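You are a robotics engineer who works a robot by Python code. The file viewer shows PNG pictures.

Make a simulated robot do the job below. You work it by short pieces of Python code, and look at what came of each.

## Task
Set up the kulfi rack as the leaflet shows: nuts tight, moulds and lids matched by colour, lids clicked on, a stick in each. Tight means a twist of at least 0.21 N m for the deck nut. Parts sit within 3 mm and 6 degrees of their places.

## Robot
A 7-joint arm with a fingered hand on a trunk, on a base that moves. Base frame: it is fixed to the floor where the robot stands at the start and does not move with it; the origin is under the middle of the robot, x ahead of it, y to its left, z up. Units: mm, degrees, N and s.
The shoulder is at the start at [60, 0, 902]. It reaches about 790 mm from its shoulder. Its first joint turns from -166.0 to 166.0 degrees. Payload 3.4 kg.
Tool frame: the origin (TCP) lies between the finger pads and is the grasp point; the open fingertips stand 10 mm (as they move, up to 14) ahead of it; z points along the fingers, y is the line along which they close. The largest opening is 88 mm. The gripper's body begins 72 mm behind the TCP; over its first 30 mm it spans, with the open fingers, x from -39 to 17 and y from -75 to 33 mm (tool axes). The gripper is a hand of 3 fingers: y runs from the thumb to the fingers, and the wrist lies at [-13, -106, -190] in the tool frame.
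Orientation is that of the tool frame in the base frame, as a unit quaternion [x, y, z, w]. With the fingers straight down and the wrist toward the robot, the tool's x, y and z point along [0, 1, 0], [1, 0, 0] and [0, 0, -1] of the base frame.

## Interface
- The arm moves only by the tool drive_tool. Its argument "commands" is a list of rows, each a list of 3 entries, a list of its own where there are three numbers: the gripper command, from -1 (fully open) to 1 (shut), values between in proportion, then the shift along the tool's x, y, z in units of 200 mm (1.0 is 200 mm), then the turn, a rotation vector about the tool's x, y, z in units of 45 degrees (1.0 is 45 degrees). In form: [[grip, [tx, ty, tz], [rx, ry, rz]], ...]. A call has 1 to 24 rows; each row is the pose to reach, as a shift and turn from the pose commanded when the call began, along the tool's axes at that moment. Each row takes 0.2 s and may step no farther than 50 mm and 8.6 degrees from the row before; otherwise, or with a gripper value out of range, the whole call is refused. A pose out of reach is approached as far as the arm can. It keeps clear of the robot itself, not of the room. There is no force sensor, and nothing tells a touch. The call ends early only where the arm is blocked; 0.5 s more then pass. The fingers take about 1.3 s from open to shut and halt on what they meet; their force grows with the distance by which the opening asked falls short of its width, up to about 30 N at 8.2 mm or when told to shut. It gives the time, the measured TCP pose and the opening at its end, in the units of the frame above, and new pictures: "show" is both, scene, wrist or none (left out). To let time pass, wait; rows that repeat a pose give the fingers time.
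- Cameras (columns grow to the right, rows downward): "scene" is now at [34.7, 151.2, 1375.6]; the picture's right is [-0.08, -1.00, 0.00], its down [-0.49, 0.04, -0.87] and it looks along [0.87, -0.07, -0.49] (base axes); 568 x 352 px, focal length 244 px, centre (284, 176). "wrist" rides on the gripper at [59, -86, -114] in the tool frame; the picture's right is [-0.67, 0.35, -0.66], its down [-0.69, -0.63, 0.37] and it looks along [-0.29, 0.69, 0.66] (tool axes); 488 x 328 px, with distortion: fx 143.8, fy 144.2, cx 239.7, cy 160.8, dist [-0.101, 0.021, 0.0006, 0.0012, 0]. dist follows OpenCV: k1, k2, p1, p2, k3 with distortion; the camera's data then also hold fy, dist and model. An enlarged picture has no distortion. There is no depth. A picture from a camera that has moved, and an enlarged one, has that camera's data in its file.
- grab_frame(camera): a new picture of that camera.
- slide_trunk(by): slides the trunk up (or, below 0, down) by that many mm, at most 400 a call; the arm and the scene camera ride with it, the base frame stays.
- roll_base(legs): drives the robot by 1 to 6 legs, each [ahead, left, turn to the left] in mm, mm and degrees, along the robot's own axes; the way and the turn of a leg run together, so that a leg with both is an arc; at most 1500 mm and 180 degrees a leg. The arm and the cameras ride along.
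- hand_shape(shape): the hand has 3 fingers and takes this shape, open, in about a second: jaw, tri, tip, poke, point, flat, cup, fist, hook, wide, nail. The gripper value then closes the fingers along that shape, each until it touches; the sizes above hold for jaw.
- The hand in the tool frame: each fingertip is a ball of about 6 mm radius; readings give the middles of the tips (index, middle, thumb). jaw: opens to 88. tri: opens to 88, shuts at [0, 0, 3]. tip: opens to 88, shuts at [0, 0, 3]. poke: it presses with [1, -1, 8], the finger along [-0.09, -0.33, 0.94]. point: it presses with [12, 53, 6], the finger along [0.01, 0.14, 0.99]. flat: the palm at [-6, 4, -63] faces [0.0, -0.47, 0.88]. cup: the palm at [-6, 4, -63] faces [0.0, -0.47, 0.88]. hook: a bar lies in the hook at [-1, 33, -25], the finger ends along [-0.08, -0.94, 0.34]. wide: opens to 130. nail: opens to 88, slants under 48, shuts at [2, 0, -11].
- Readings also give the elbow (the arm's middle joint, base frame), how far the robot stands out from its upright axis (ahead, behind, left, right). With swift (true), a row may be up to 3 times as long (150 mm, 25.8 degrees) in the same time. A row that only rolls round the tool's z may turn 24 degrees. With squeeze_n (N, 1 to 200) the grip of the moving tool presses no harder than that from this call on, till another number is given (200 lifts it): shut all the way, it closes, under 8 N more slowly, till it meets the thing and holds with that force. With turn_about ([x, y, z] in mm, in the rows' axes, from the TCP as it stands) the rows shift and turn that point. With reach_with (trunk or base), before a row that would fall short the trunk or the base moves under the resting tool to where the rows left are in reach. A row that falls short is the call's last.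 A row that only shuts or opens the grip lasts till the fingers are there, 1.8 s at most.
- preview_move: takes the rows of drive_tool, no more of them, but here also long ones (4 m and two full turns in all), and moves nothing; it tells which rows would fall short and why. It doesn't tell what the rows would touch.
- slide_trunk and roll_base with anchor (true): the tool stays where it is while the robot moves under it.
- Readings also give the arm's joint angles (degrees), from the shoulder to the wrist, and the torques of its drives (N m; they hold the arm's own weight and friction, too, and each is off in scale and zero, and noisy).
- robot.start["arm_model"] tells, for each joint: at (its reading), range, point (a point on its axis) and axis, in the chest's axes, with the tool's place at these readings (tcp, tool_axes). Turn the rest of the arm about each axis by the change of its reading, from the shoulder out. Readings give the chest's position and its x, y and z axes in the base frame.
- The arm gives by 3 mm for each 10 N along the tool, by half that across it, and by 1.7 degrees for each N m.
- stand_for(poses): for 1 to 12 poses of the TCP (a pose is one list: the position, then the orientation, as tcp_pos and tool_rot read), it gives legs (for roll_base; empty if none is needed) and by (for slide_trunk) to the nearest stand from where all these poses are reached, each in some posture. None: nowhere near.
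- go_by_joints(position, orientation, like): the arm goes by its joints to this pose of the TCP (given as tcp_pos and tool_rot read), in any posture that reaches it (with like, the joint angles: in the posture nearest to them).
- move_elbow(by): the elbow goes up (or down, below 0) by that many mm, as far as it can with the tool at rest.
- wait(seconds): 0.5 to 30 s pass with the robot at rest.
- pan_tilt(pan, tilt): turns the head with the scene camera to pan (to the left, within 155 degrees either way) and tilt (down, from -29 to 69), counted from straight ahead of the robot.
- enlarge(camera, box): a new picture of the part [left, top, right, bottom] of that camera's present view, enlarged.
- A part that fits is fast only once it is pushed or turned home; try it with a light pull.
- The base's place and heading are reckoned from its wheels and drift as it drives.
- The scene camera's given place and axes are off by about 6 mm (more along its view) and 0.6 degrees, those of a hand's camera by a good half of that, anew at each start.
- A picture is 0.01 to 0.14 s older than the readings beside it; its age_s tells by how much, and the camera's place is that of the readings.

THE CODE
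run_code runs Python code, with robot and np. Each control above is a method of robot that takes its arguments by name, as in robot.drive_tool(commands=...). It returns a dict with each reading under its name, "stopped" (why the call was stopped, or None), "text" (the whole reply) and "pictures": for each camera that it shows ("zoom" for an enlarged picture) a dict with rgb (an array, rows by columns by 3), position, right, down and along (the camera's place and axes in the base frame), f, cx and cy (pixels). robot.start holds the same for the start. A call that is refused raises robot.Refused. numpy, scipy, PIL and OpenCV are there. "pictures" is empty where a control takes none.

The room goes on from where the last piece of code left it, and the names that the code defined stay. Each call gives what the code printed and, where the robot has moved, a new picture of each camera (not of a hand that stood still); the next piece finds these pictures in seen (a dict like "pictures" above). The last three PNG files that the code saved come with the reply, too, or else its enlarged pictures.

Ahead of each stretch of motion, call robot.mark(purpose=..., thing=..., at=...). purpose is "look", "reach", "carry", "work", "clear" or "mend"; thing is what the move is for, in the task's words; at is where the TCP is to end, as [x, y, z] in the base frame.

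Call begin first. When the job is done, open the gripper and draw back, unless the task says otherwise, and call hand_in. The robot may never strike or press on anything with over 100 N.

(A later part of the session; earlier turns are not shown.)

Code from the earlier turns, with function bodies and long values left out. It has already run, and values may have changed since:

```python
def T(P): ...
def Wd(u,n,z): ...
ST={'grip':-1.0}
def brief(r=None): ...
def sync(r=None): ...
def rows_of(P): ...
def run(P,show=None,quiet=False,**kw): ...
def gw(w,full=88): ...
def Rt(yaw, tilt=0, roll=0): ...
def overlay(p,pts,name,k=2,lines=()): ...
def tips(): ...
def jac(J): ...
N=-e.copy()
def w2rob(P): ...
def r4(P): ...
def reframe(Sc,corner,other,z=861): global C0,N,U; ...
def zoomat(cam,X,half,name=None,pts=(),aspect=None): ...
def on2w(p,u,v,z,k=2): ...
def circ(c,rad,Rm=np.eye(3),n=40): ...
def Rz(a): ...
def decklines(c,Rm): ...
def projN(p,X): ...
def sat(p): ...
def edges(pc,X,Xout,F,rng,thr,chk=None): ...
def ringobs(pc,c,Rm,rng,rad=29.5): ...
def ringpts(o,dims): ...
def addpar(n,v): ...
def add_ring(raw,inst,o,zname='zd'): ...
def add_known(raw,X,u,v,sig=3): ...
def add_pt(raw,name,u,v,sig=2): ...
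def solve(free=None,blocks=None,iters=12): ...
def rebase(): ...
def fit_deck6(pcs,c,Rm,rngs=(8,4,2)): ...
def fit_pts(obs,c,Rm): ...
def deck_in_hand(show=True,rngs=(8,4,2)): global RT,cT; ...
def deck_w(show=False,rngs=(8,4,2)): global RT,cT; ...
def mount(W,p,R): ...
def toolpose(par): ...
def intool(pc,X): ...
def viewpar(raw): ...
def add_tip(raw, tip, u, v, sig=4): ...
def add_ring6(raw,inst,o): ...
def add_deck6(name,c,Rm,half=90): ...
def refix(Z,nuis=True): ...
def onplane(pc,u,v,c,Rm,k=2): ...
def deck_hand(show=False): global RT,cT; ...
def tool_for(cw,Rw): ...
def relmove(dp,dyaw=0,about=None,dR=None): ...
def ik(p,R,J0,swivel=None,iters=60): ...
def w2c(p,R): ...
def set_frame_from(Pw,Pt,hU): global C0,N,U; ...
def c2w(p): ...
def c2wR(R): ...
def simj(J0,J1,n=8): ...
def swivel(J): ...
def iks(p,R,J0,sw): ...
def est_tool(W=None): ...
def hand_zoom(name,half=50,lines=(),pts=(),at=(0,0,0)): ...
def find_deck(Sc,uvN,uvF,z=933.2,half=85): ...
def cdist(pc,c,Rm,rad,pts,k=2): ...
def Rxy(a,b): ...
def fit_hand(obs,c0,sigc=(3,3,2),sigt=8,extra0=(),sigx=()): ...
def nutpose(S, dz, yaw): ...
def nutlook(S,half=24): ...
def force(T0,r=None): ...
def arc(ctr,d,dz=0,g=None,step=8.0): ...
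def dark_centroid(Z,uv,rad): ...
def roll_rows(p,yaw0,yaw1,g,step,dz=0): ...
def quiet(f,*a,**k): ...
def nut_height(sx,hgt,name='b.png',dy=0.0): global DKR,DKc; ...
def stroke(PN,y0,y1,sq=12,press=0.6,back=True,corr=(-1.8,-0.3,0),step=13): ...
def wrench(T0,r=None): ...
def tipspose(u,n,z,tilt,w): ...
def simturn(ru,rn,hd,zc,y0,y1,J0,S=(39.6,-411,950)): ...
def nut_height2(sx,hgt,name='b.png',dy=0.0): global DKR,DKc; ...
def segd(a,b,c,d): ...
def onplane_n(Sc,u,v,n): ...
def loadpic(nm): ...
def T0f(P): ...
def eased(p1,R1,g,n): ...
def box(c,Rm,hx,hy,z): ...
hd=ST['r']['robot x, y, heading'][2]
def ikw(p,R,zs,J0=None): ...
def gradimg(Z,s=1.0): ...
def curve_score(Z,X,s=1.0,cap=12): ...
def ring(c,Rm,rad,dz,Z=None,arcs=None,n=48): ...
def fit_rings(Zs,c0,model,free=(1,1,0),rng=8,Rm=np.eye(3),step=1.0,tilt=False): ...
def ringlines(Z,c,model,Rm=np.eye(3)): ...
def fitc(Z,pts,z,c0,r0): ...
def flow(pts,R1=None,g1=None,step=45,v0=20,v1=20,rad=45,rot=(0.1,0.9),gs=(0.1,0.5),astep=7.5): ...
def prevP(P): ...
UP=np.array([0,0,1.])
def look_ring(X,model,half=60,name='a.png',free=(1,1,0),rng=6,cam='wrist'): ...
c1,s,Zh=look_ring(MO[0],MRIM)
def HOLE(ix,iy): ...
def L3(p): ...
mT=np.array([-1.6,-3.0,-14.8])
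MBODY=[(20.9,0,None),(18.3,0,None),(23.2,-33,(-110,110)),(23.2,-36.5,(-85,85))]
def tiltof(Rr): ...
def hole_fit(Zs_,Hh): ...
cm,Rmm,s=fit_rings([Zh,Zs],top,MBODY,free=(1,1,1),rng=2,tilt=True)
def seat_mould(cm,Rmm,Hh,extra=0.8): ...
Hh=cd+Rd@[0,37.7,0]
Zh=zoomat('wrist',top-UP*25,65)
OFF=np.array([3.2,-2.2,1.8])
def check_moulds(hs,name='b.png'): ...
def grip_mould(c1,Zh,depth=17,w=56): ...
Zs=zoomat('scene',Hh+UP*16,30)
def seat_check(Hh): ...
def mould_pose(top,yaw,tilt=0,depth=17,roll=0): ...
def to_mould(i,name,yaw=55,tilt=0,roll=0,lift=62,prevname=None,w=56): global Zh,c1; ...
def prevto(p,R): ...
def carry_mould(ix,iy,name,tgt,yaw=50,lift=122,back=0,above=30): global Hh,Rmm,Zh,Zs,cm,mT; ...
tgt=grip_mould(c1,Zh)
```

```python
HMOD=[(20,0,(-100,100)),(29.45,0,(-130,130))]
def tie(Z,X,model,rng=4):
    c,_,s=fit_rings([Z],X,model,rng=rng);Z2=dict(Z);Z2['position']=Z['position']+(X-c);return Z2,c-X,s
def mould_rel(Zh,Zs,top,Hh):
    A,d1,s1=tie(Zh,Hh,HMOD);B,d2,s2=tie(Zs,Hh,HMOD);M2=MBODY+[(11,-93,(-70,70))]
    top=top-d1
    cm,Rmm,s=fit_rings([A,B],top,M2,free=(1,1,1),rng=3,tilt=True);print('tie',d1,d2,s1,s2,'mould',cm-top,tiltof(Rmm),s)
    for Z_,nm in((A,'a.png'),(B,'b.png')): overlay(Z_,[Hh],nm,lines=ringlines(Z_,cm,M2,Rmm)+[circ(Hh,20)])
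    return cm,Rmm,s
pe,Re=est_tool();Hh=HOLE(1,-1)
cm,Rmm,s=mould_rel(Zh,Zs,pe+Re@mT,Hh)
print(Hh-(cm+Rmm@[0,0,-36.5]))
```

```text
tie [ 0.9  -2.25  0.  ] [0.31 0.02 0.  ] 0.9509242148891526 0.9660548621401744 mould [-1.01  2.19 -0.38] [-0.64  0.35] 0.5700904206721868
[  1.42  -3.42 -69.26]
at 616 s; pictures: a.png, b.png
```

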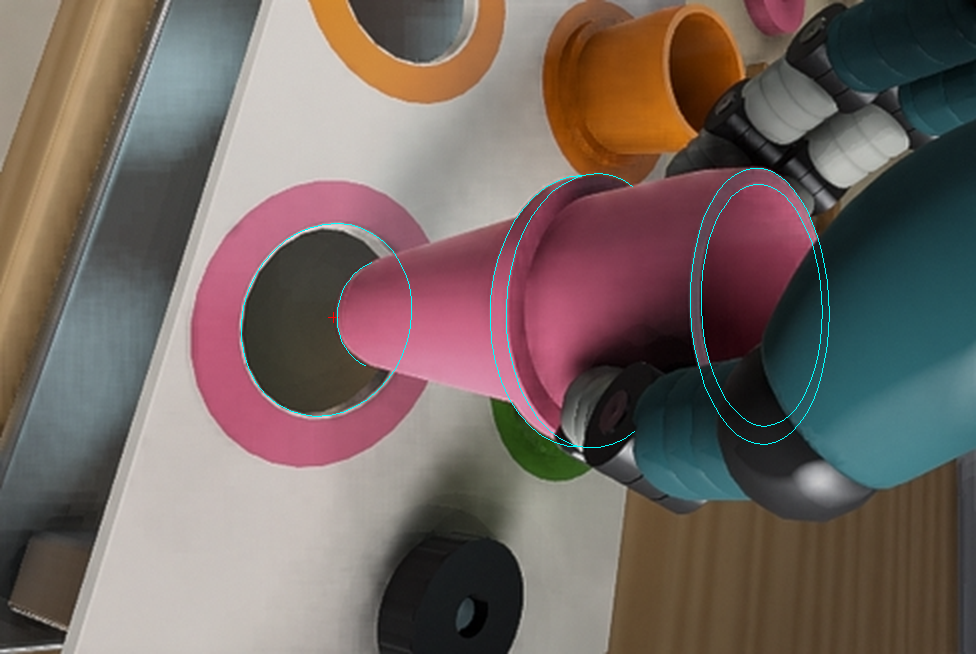

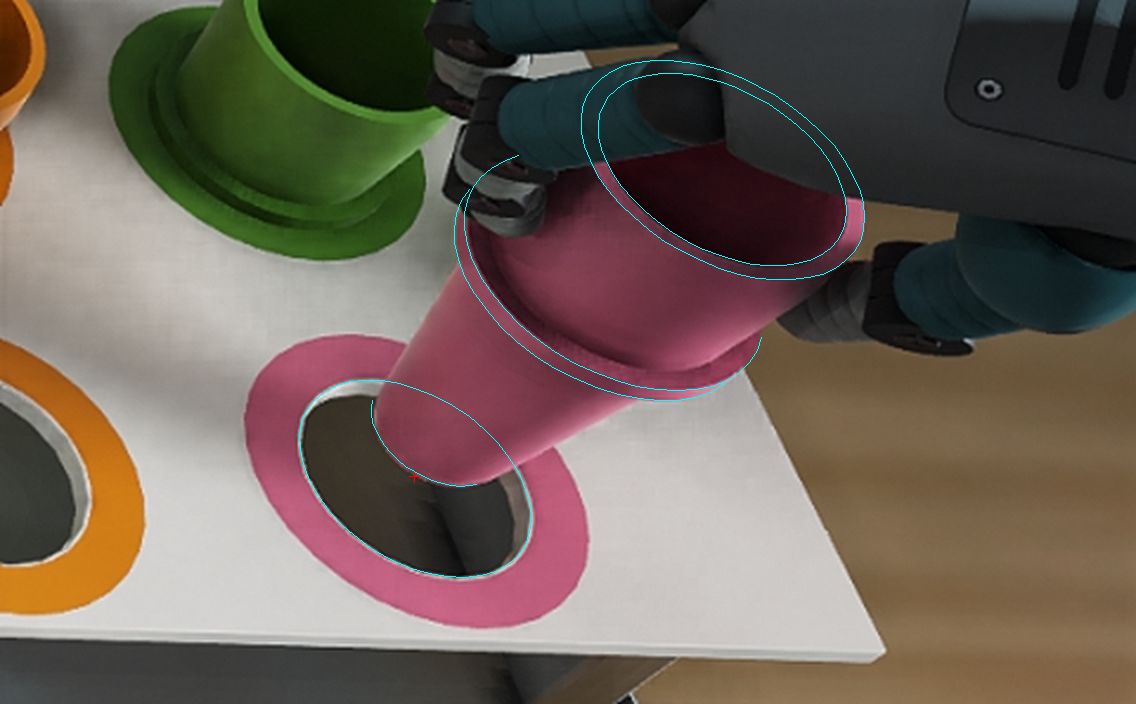

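```python
seat_mould(cm,Rmm,Hh,extra=0.0)
ok=seat_check(Hh)
Zh=zoomat('wrist',Hh+UP*15,60);A,d1,s1=tie(Zh,Hh,[(29.45,0,(-110,110))]);c2,_,s=fit_rings([A],Hh+UP*36.5,MBODY,rng=3);print(c2-Hh-UP*36.5,s);overlay(A,[],'b.png',lines=ringlines(A,Hh+UP*36.5,MBODY))
if np.linalg.norm(c2-Hh-UP*36.5)<2.6 and s>.45: to_mould(5,'orange mould',yaw=50,tilt=3,roll=-27,prevname='pink mould',lift=66)
```

```text
shift [  1.42  -3.42 -69.26]
[[4.7, 21.2, 3.3], [-10.1, 22.7, 2.7], [0.0, -24.7, 2.5]] [ 3.14 -2.49  2.74] [-0.74  0.6  -0.23]
seat [-0.77  0.67  0.  ] 0.43477968143185924
[-3.65  0.72  0.  ] 0.4007505617846972
at 618 s; pictures: scene, wrist, c.png, b.png
```

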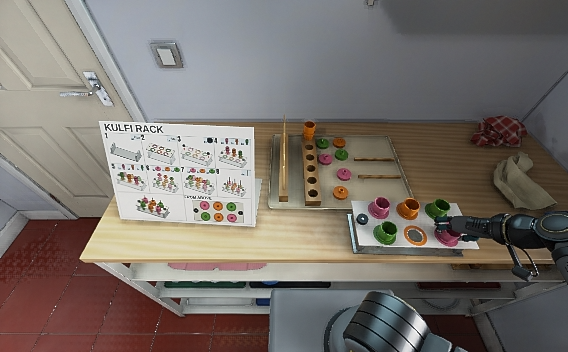

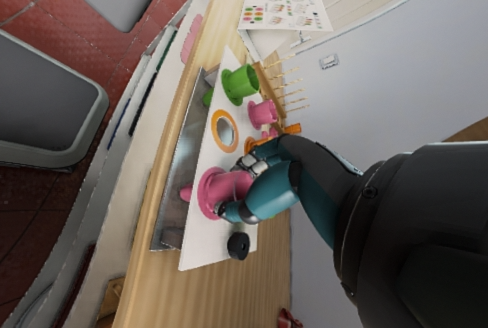

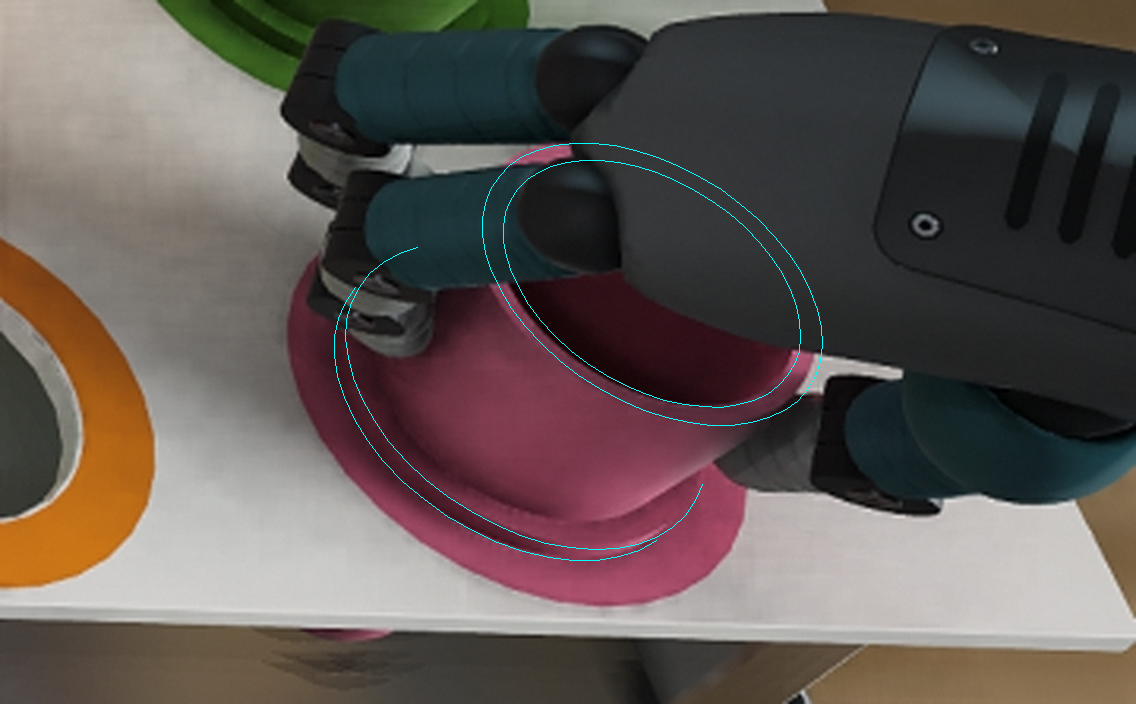

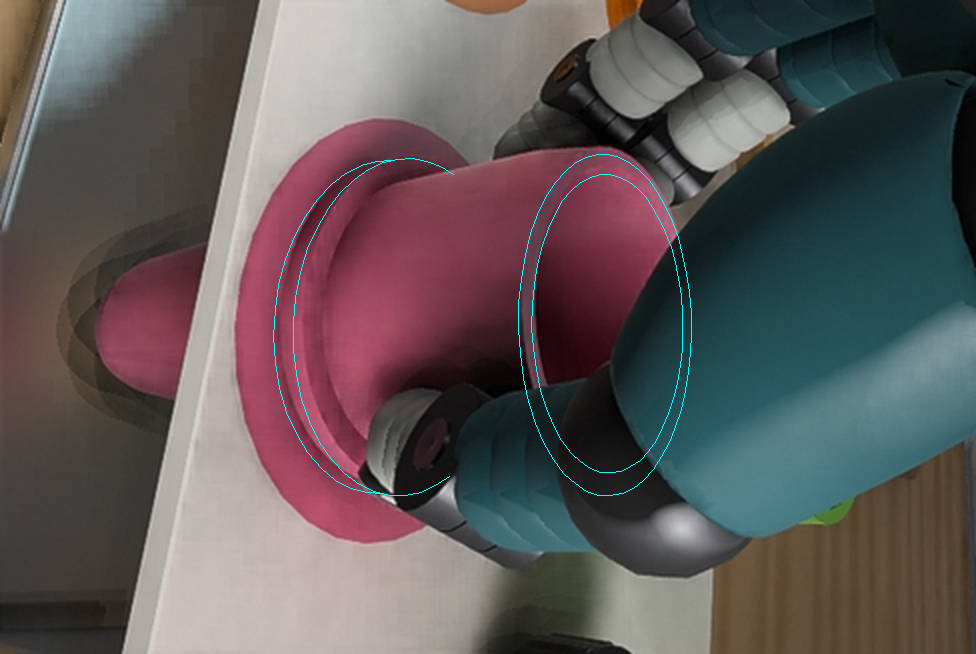

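```python
to_mould(5,'orange mould',yaw=50,tilt=3,roll=-27,prevname='pink mould',lift=66)
```

```text
t 623.0 tcp [953.5, 77.7, 980.2] tab [ 659.76 -469.59  980.2 ] w 55.4 stop None J [-161.6, -69.4, -122.4, 44.5, -49.7, 37.0, -41.9]
["joints allow a turn about the tool's z of: [10.0, 0.0]"]
[[5.7, 32.9, 2.7], [-8.8, 34.1, 2.6], [0.1, -35.7, 3.0]] [ 773.15  -35.72 1158.2 ]
[-0.59 -0.16  0.  ] 0.8542486732166865 [ 7.71 -3.74 18.04] [ 2.94 -3.49  2.76]
at 623 s; pictures: scene, wrist, a.png
```

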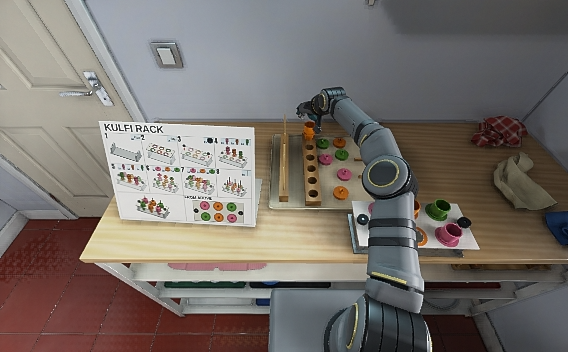

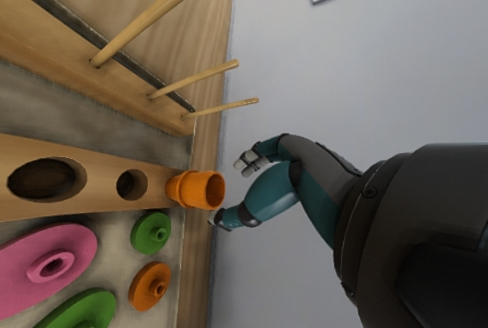

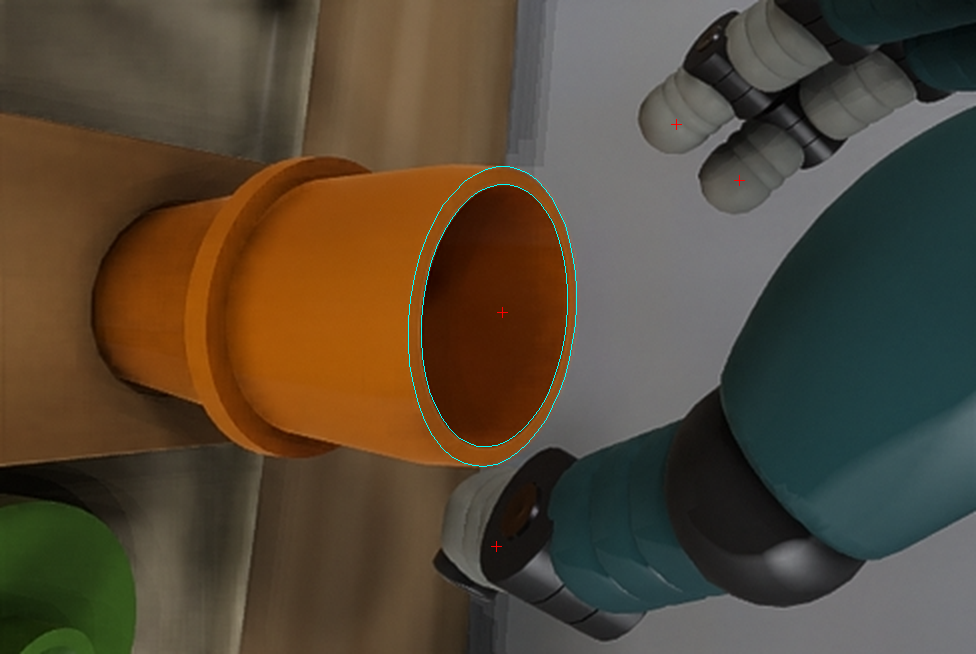

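```python
tgt=grip_mould(c1,Zh);print(ST['r']['joint angles'])
if ST['r']['grip_width']>28:
    y0=np.degrees(np.arctan2(ST['cR'][1,1],ST['cR'][0,1]));Rp=Rz(hd+60-y0)@ST['cR']
    mT=tgt+[0,-1.0,-.3];Hh=HOLE(0,-1);ph=Hh+UP*(12+94)-Rp@mT+OFF
    p0=ST['cp'].copy();mid=p0*.45+ph*.55;mid[2]=ph[2]+44
    P=flow([p0+UP*62,mid,ph+UP*44,ph],Rp,None,v0=12,v1=15,rad=[25,60,20],rot=(.35,.88));prevP(P)
    robot.mark(purpose='carry',thing='orange mould',at=L3(Hh+UP*36.5-Rp@mT))
    r=run(P);print(ST['r']['fingertips'],ST['cp']-ST['p'],T(ST['r']['elbow']))
    pe,Re=est_tool();top=pe+Re@mT
    Zh=zoomat('wrist',top-UP*55,75);Zs=zoomat('scene',top-UP*55,40)
    cm,Rmm,s=mould_rel(Zh,Zs,top,Hh);print(Hh-(cm+Rmm@[0,0,-36.5]))
```

```text
grip 34.2 [[4.7, 20.6, 3.0], [-8.7, 22.1, 2.7], [0.5, -24.3, 1.5]] [ 2.24 -2.36  3.12]
[-160.2, -71.0, -124.1, 48.7, -51.5, 32.1, -39.8]
every row is in reach
t 630.6 tcp [1117.0, -400.4, 1024.1] tab [ 912.58  -32.1  1024.1 ] w 33.7 stop None J [-38.3, -78.5, -71.2, 131.4, -37.7, 59.6, -83.0]
["joints allow a turn about the tool's z of: [0.0, -150.0]"]
[[4.7, 20.6, 3.0], [-10.2, 22.2, 3.1], [0.3, -24.7, 1.7]] [ 3.59 -1.52  1.97] [ 905.18  391.41 1148.7 ]
tie [-0.83 -1.94  0.  ] [-0.14  0.19  0.  ] 0.9777187973700608 0.9943885044330584 mould [-0.86  0.44  0.34] [-0.99 -1.57] 0.5813340986709419
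[  0.5   -2.83 -69.28]
at 631 s; pictures: scene, wrist, a.png, b.png
```

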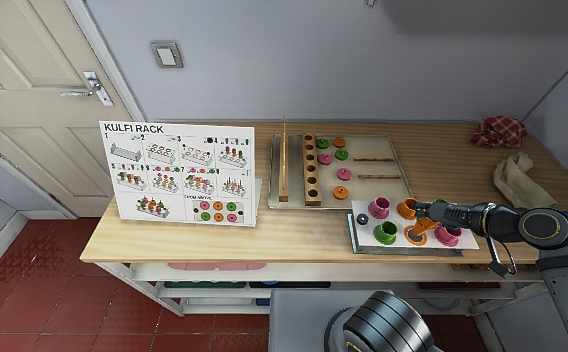

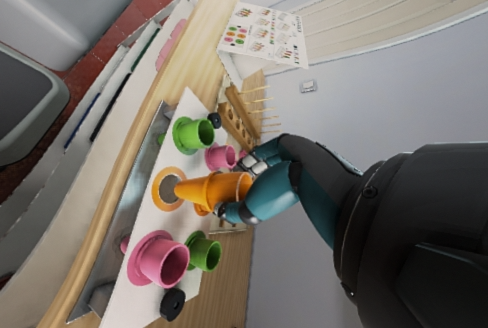

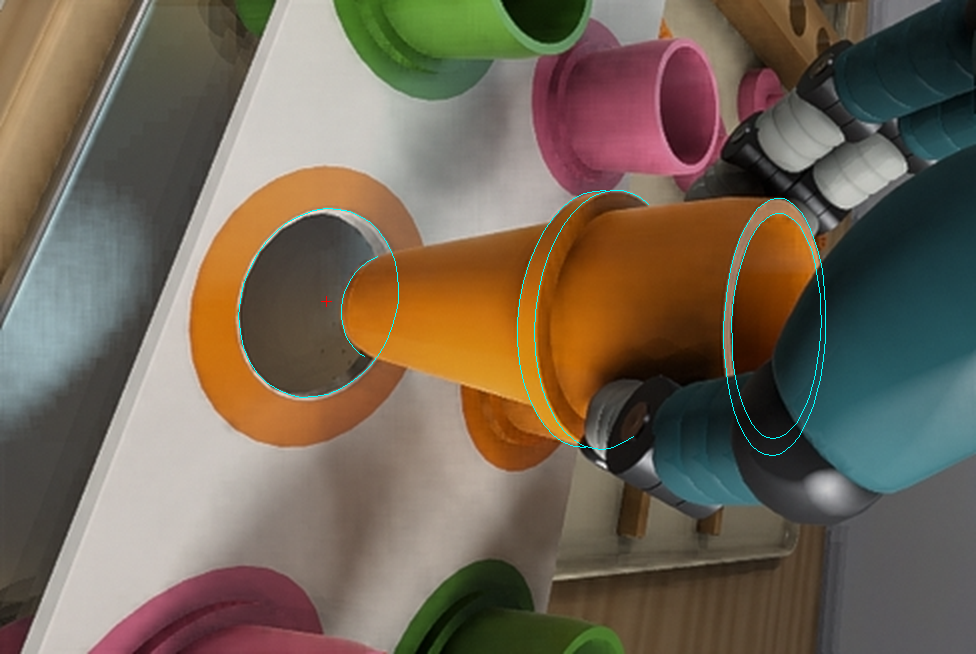

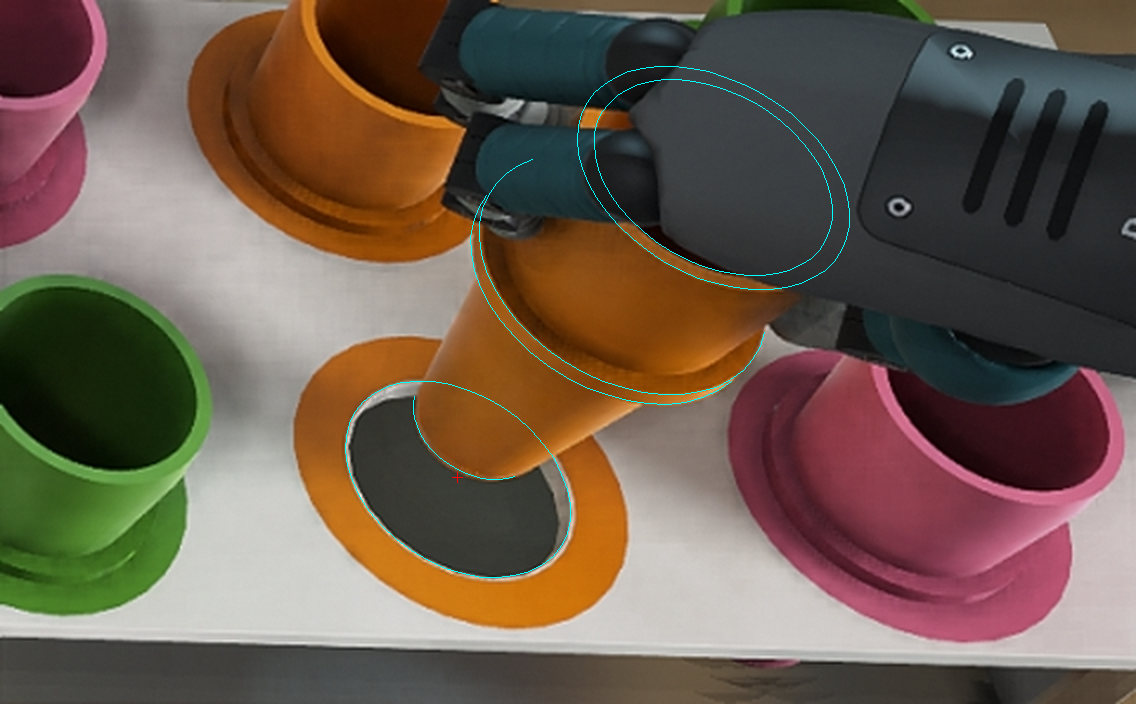

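```python
prevP([(ST['cp']+Hh-(cm+Rmm@[0,0,-36.5]),ST['cR'],1.0)])
seat_mould(cm,Rmm,Hh,extra=0.3);print(ST['r']['joint angles'])
ok=seat_check(Hh)
Za=zoomat('scene',Wd(750,-320,880),62,'a.png')
Zb=zoomat('scene',Wd(752,-215,880),14,'b.png')
```

```text
would fall short: row 1, 2 (row 1: the arm would meet the robot's body; short by 26.0 mm and 0.0 degrees; another posture of the arm reaches the last pose; with reach_with the robot looks for a place from which the rows are in reach)
shift [  0.5   -2.83 -69.58]
!! None
t 631.4 tcp [1117.2, -403.2, 989.8] tab [913.31 -29.39 989.8 ] w 33.7 stop None J [-38.0, -83.9, -76.6, 133.9, -45.1, 58.6, -83.0]
["out of reach, approached as far as the arm can: row 2 (row 2: the arm would meet the robot's body; short by 6.0 mm and 0.0 degrees)", "joints allow a turn about the tool's z of: [0.0, -150.0]"]
[[4.7, 20.6, 3.0], [-10.2, 22.2, 3.1], [0.3, -24.7, 1.7]] [0. 0. 0.] [ 0.41  0.14 -0.52]
[-38.0, -83.9, -76.6, 133.9, -45.1, 58.6, -83.0]
seat [ 3.44 -0.84  0.  ] 0.35284278509765304
at 631 s; pictures: scene, wrist, c.png, a.png, b.png
```

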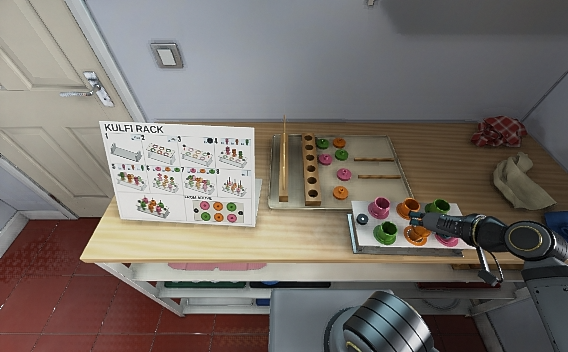

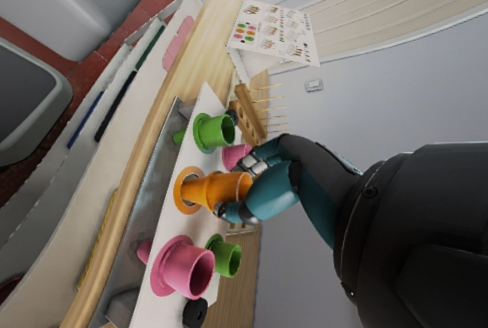

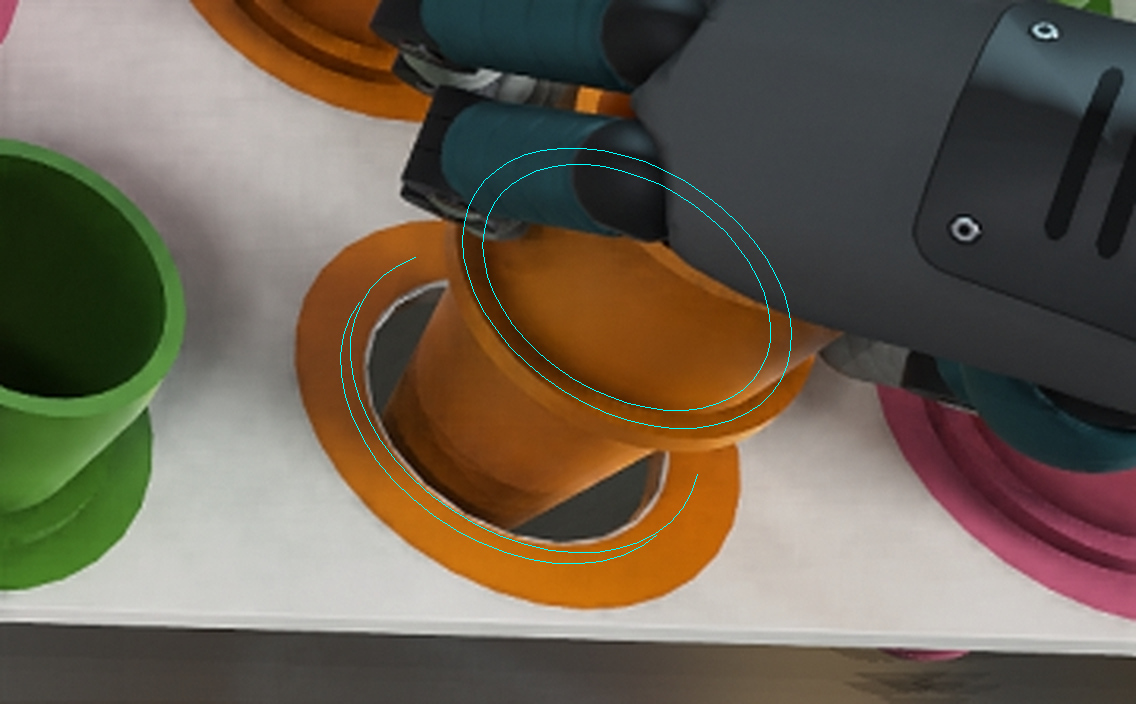

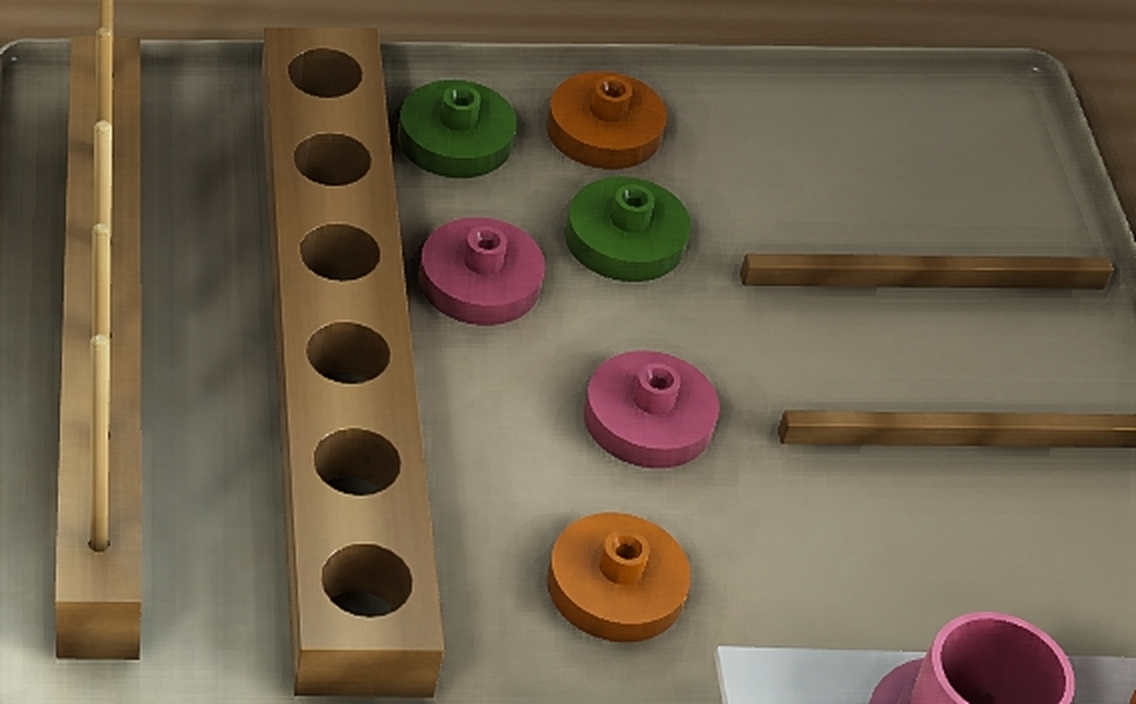

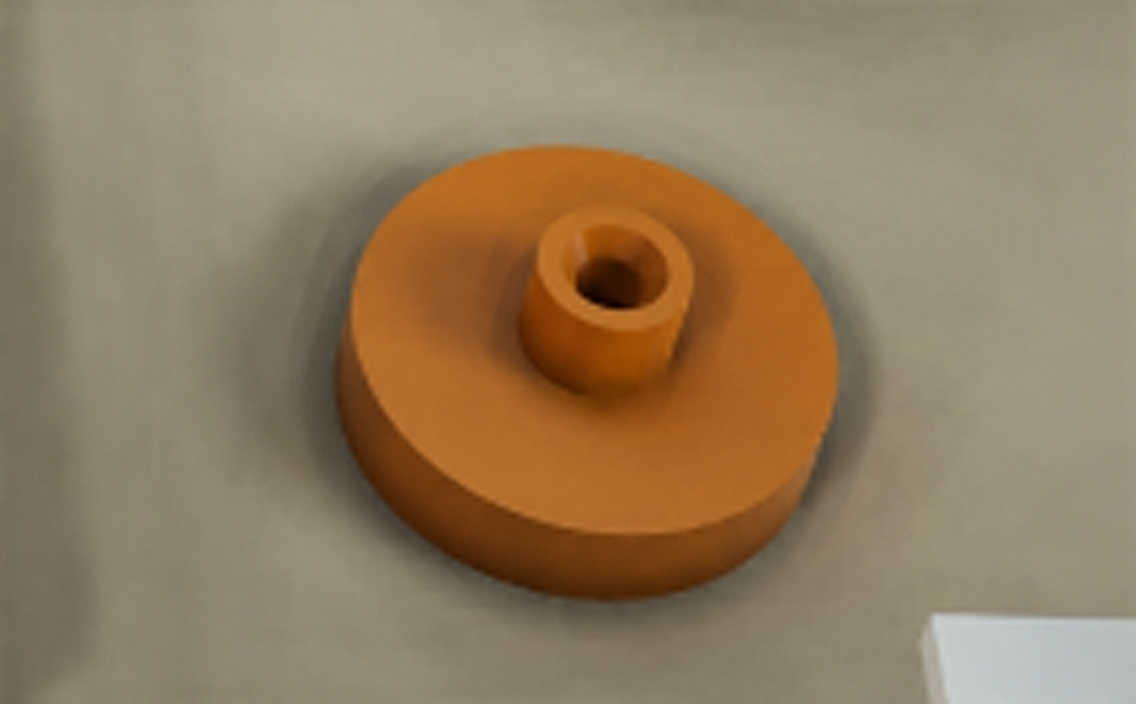

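```python
robot.mark(purpose='carry',thing='orange mould',at=L3(ST['p']-UP*35))
r=robot.slide_trunk(by=-35);sync(r);brief();OFF=np.zeros(3)
ok=seat_check(Hh)
Zh=zoomat('wrist',Hh+UP*15,65);A,d1,s1=tie(Zh,Hh,[(29.45,0,(-110,110))]);overlay(A,[],'b.png',lines=ringlines(A,Hh+UP*36.5,MBODY))
# lid sizes
for z in (876,878):
    a,e=fitc(Zb,[(351,310),(838,375),(562,146),(630,535),(450,480),(760,208)],z,Wd(752,-215,0),24);print(z,T(np.r_[a[:2],z]),a[2],e)
for z in (866,):
    a,e=fitc(Zb,[(335,375),(610,600),(400,510),(780,525),(500,578)],z,Wd(752,-215,0),24);print(z,T(np.r_[a[:2],z]),a[2],e)
for z in (888,891):
    a,e=fitc(Zb,[(538,258),(694,278),(606,205),(624,331)],z,Wd(752,-215,0),8);b,e=fitc(Zb,[(562,260),(669,272),(610,224),(622,309)],z,Wd(752,-215,0),8);print(z,T(np.r_[a[:2],z]),a[2],b[2],e)
```

```text
t 632.4 tcp [1118.3, -402.5, 954.4] tab [914.26 -30.29 954.4 ] w 33.7 stop None J [-38.1, -83.8, -76.5, 133.8, -45.2, 58.6, -82.9]
seat [ 0.21 -0.94  0.  ] 0.25558812933702973
876 [ 756.37 -218.89  876.  ] 25.326381863535566 0.660333558005469
878 [ 755.78 -217.43  878.  ] 25.24920382829339 0.6583213031770896
866 [ 755.72 -217.49  866.  ] 24.763741108407913 0.3545768538827403
888 [ 756.25 -218.74  888.  ] 8.024932220969768 5.460119912914383 0.0027617839170135383
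891 [ 755.36 -216.5   891.  ] 7.987567018236251 5.43469683382844 0.002748925012040715
at 632 s; pictures: scene, wrist, c.png, b.png
```

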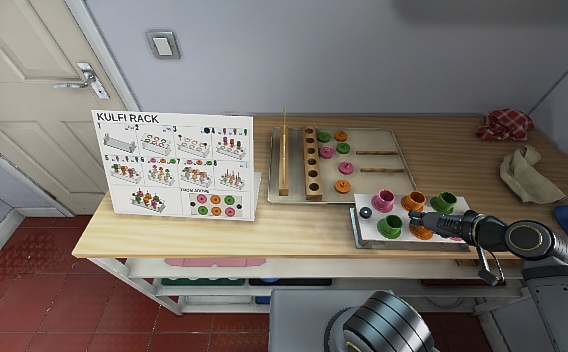

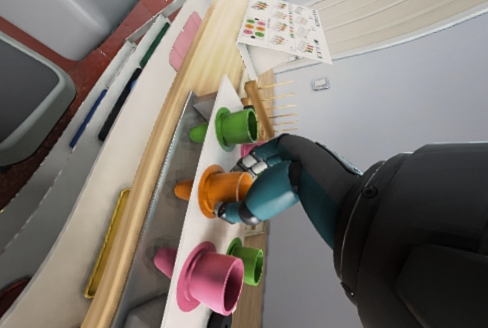

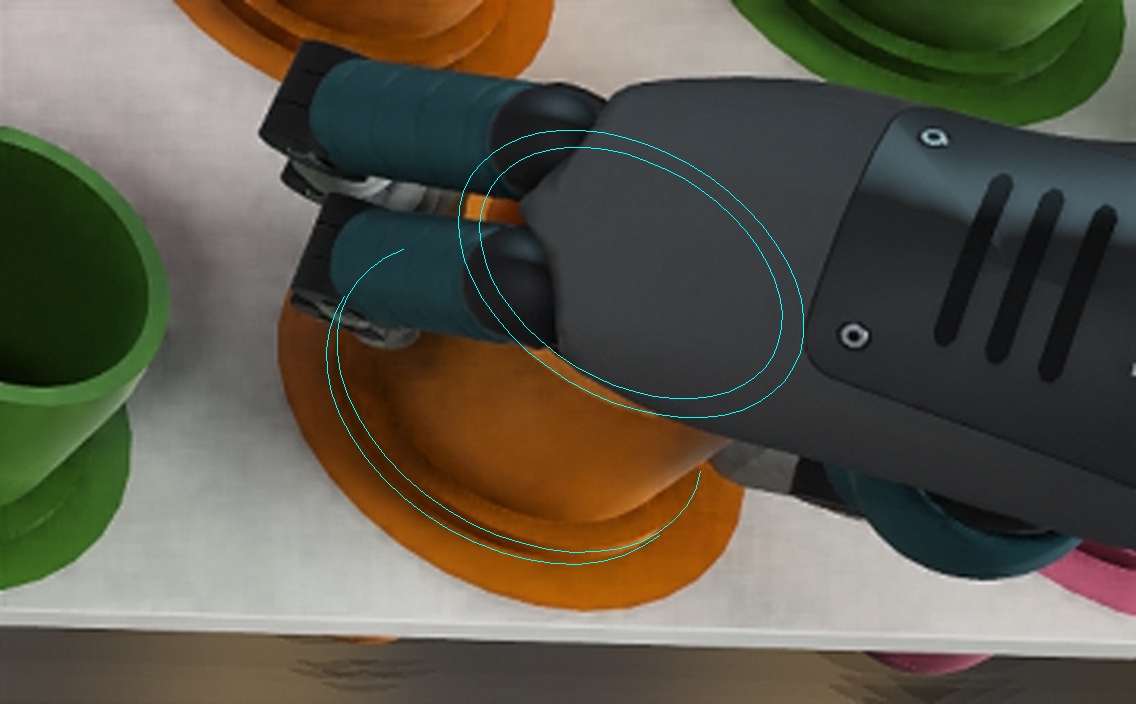

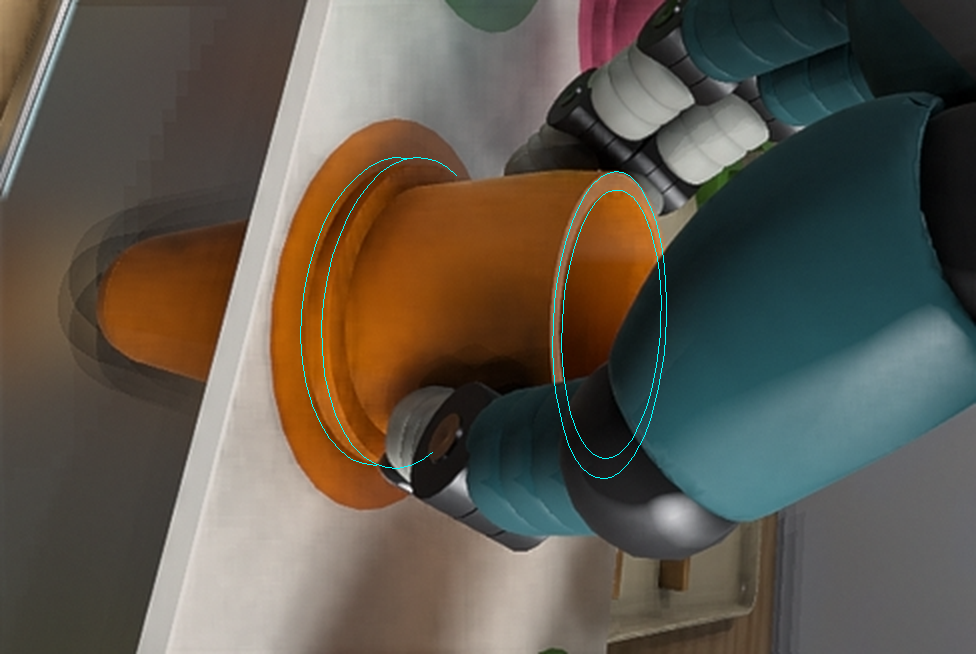

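```python
LID=[(25.1,-11.7,None),(8,0,None),(5.45,0,None),(25.1,-23.7,(-80,80))]
Za=zoomat('scene',Wd(750,-330,880),62)
guess={'o1':(756,-217),'p1':(779,-296),'p2':(719,-361),'g1':(782,-386),'g2':(716,-436),'o2':(782,-446)}
LP={};ls=[]
for k,(u,n) in guess.items():
    c1,_,s=fit_rings([Za],Wd(u,n,889.7),LID,rng=8);LP[k]=c1;print(k,T(c1),round(s,2));ls+=ringlines(Za,c1,LID)
overlay(Za,[],'a.png',lines=ls)
def lid_pose(hub,yaw,tilt=0,roll=0,depth=4.6):
    R=Rt(hd+yaw,tilt,roll);return np.array(hub)-UP*depth-R@np.array([-1.6,-1.0,3.]),R
zs=ST['r']['chest position'][2];print(zs)
for k,yw in [('o1',35),('p1',35),('g1',30),('p2',30),('g2',0),('g2',10),('o2',0),('o2',-10)]:
    p,R=lid_pose(LP[k],yw);print(k,yw,ikw(p,R,zs),ikw(p+UP*30,R,zs))
for ix,iy in [(-1,1),(0,1),(1,1),(-1,-1),(0,-1),(1,-1)]:
    p,R=lid_pose(HOLE(ix,iy)+UP*51,35);print(ix,iy,ikw(p,R,zs))
```

```text
o1 [ 755.35 -217.48  889.7 ] 0.91
p1 [ 780.   -298.08  889.7 ] 0.85
p2 [ 722.17 -372.13  889.7 ] 0.79
g1 [ 785.92 -396.7   889.7 ] 0.82
g2 [ 715.19 -445.86  889.7 ] 0.47
o2 [ 782.7  -450.59  889.7 ] 0.53
1050.3
o1 35 (np.float64(365.6319659530345), np.float64(34.03928673947846)) (np.float64(369.13029208199924), np.float64(36.99852800059707))
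p1 35 (np.float64(449.7094538883279), np.float64(40.92846935613035)) (np.float64(452.5582922323442), np.float64(43.95833079172025))
g1 30 (np.float64(538.9190686468958), np.float64(50.09688641692253)) (np.float64(541.2986186583865), np.float64(53.39012745847128))
p2 30 (np.float64(503.2820719621848), np.float64(39.743067643076266)) (np.float64(505.82938400352333), np.float64(43.01467780057096))
g2 0 (np.float64(553.0781787508387), np.float64(41.31476481803299)) (np.float64(555.3972339991078), np.float64(45.33317034735513))
g2 10 (np.float64(557.1677291871555), np.float64(44.148090863028436)) (np.float64(559.4698099292098), np.float64(48.19586931946223))
o2 0 (np.float64(562.4255620060434), np.float64(45.90280645694451)) (np.float64(564.706144791331), np.float64(50.23844452412626))
o2 -10 (np.float64(559.9016115715284), np.float64(44.33971161783603)) (np.float64(562.192457090009), np.float64(48.549749499271755))
-1 1 (np.float64(329.5898548670057), np.float64(54.83453661548792))
0 1 (np.float64(379.6838826585157), np.float64(63.44028311682101))
1 1 (np.float64(439.25247920700303), np.float64(72.27990960899119))
-1 -1 (np.float64(277.0205675573826), np.float64(59.741435378564795))
0 -1 (np.float64(335.07007639957385), np.float64(67.01053008967766))
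1 -1 (np.float64(401.317864997909), np.float64(74.43931147673841))
at 632 s; pictures: a.png
```

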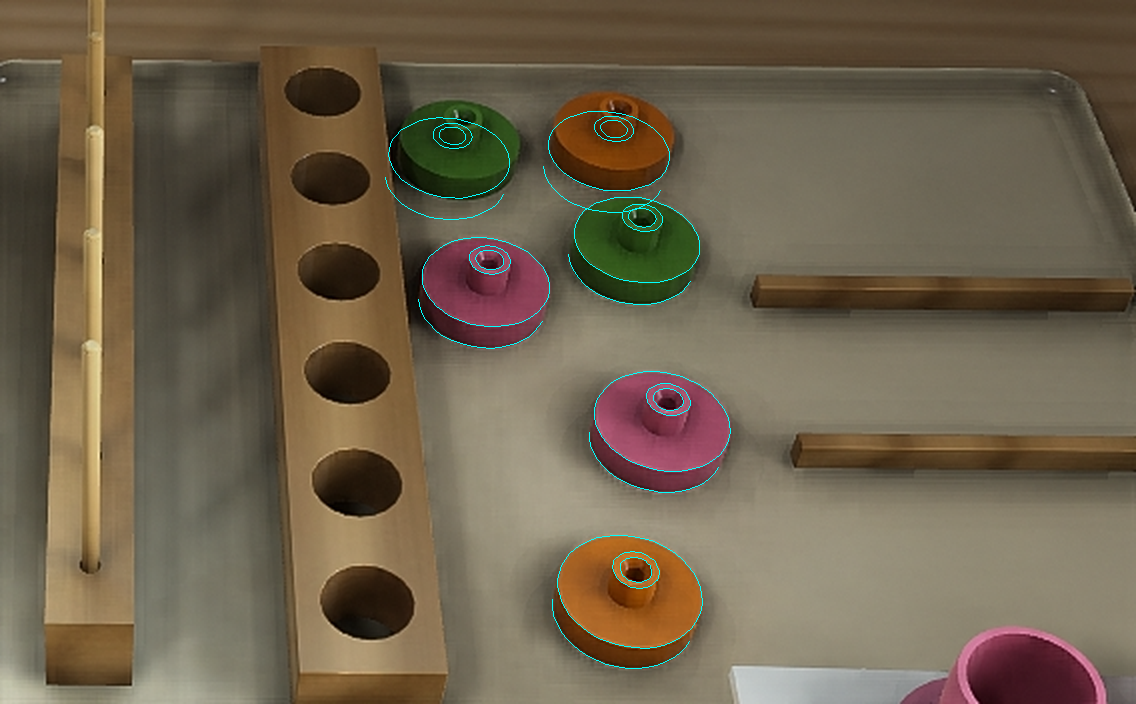

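```python
for k,(u,n) in {'g2':(721,-458),'o2':(788,-464)}.items():
    c1,_,s=fit_rings([Za],Wd(u,n,889.7),LID,rng=6);LP[k]=c1;print(k,T(c1),round(s,2))
def to_lid(k,name,yaw=35,tilt=0,roll=0,lift=60,prevname=None,wrel=30,w=30,via=None):
    global c1,Zh
    pg,Rg=lid_pose(LP[k],yaw,tilt,roll);pg=pg+OFF
    p0=ST['cp'].copy();top=p0+UP*lift
    ap=pg+UP*95
    pts=[top]+([via] if via is not None else [])+[ap,pg+UP*27]
    robot.mark(purpose='clear',thing=prevname,at=L3(p0+UP*min(lift,45)))
    run([(p0,ST['cR'],gw(wrel))],quiet=True)
    P=flow(pts,Rg,gw(w),v0=16,v1=16,rad=[min(32,lift*.55)]+[50]*(via is not None)+[45],rot=(.2,.8),gs=(.3,0))
    t=robot.preview_move(commands=rows_of(P[:23]+[(pg,Rg,gw(w))]))['text']
    if 'every row' not in t: print(t);return False
    robot.mark(purpose='reach',thing=name,at=L3(pg-OFF))
    run(P);print(ST['r']['fingertips'],T(ST['r']['elbow']))
    c1,s,Zh=look_ring(LP[k],LID,half=55);print(c1-LP[k],s,intool(Zh,c1),ST['cp']-est_tool()[0]);return True
to_lid('o1','orange lid',prevname='orange mould',wrel=56,lift=62,via=Wd(790,-170,1022))
check_moulds([(-1,1),(0,1),(1,1),(-1,-1),(0,-1),(1,-1)])
```

```text
g2 [ 720.96 -457.76  889.7 ] 0.84
o2 [ 786.89 -463.76  889.7 ] 0.88
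t 636.3 tcp [997.0, -187.1, 915.0] tab [ 753.62 -218.19  915.  ] w 30.5 stop None J [-104.9, -39.9, -109.7, 113.9, -18.3, 26.3, -38.4]
["joints allow a turn about the tool's z of: [30.0, -150.0]"]
[[4.9, 20.8, 2.2], [-8.6, 20.5, 3.3], [0.6, -21.4, 1.8]] [ 885.02  135.38 1242.9 ]
[-0.12 -0.58  0.  ] 0.6125894749854518 [-2.11 -2.96 25.3 ] [ 0.45 -0.9   0.09]
(-1, 1) [1.3 0.3 0. ] 0.78
(0, 1) [-0.1 -0.9  0. ] 0.87
(1, 1) [ 0.7 -0.5  0. ] 0.81
(-1, -1) [ 0.5 -0.8  0. ] 0.81
(0, -1) [0.2 0.  0. ] 0.86
(1, -1) [-0.5  0.4  0. ] 0.82
deck [-0.46 -0.02  0.51]
at 636 s; pictures: scene, wrist, a.png, b.png
```

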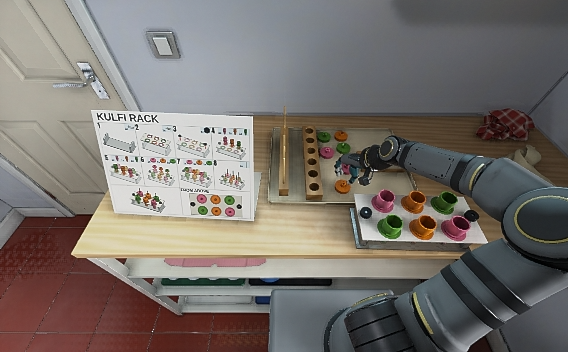

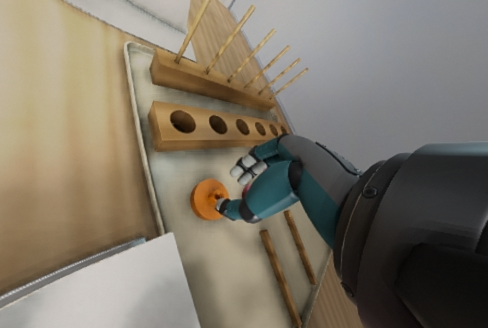

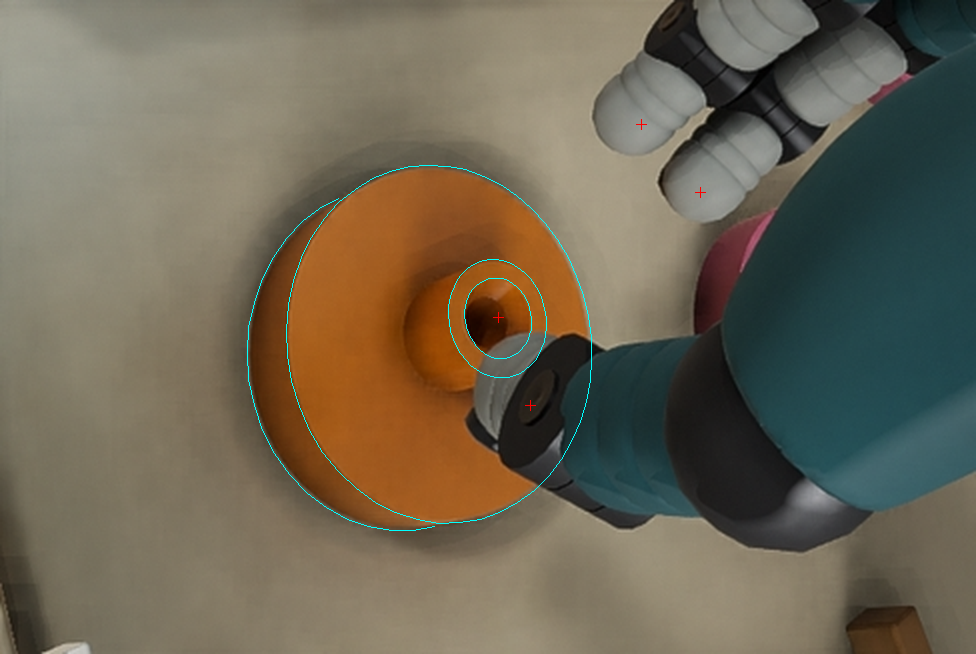

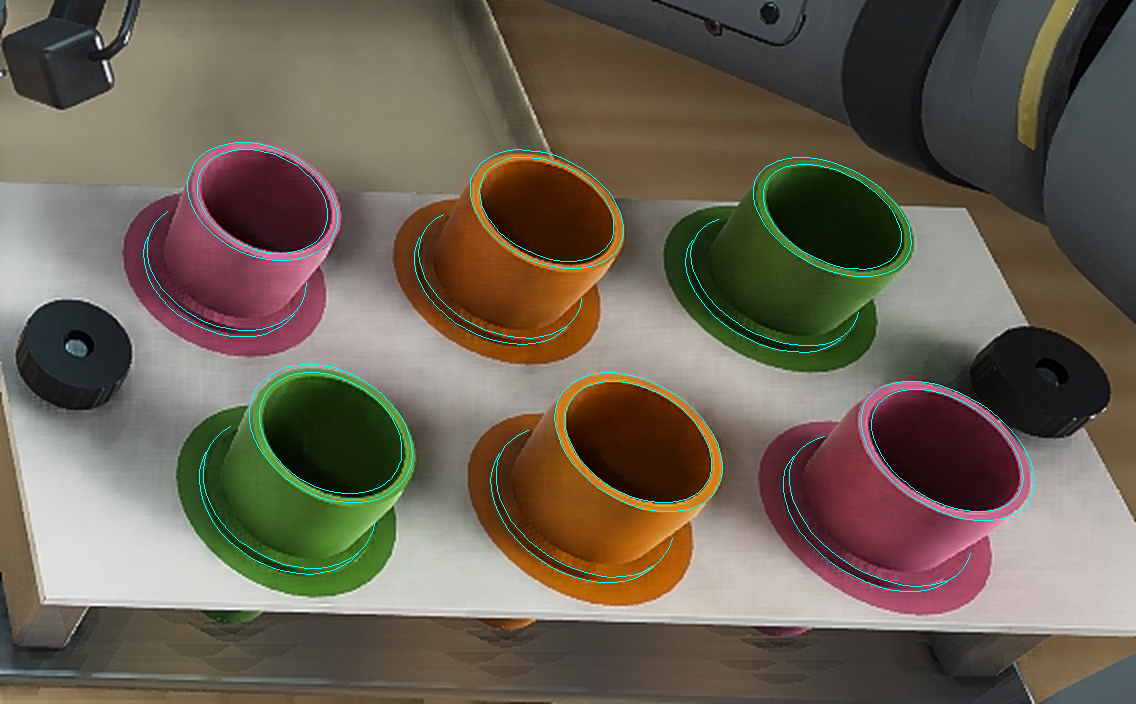

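```python
DKc=np.array([1129.2,-362.8,933.6])
def grip_lid(c1,Zh,depth=4.8,w=30,sq=9):
    nt=intool(Zh,c1);tgt=np.array([-1.6,-1.0,3.])+ST['cR'].T@UP*depth
    pgc=ST['cp']+ST['cR']@(nt-tgt);dz=ST['cp'][2]-pgc[2]
    run([(pgc+UP*dz*.5,ST['cR'],gw(w)),(pgc+UP*dz*.15,ST['cR'],gw(w)),(pgc,ST['cR'],gw(w)),(pgc,ST['cR'],1.0)],squeeze_n=sq,quiet=True)
    print('grip',ST['r']['grip_width'],ST['r']['fingertips'],ST['cp']-ST['p']);return tgt
tgt=grip_lid(c1,Zh)
Zh=zoomat('wrist',c1-UP*10,55);Zs=zoomat('scene',c1-UP*5,20)
overlay(Zh,tips(),'a.png',lines=ringlines(Zh,c1,LID));overlay(Zs,tips(),'b.png',lines=ringlines(Zs,c1,LID))
```

```text
grip 7.3 [[4.5, 2.6, 2.6], [-10.7, 9.4, 3.0], [1.8, -11.9, 2.1]] [ 1.46 -0.84  0.  ]
at 639 s; pictures: scene, wrist, a.png, b.png
```

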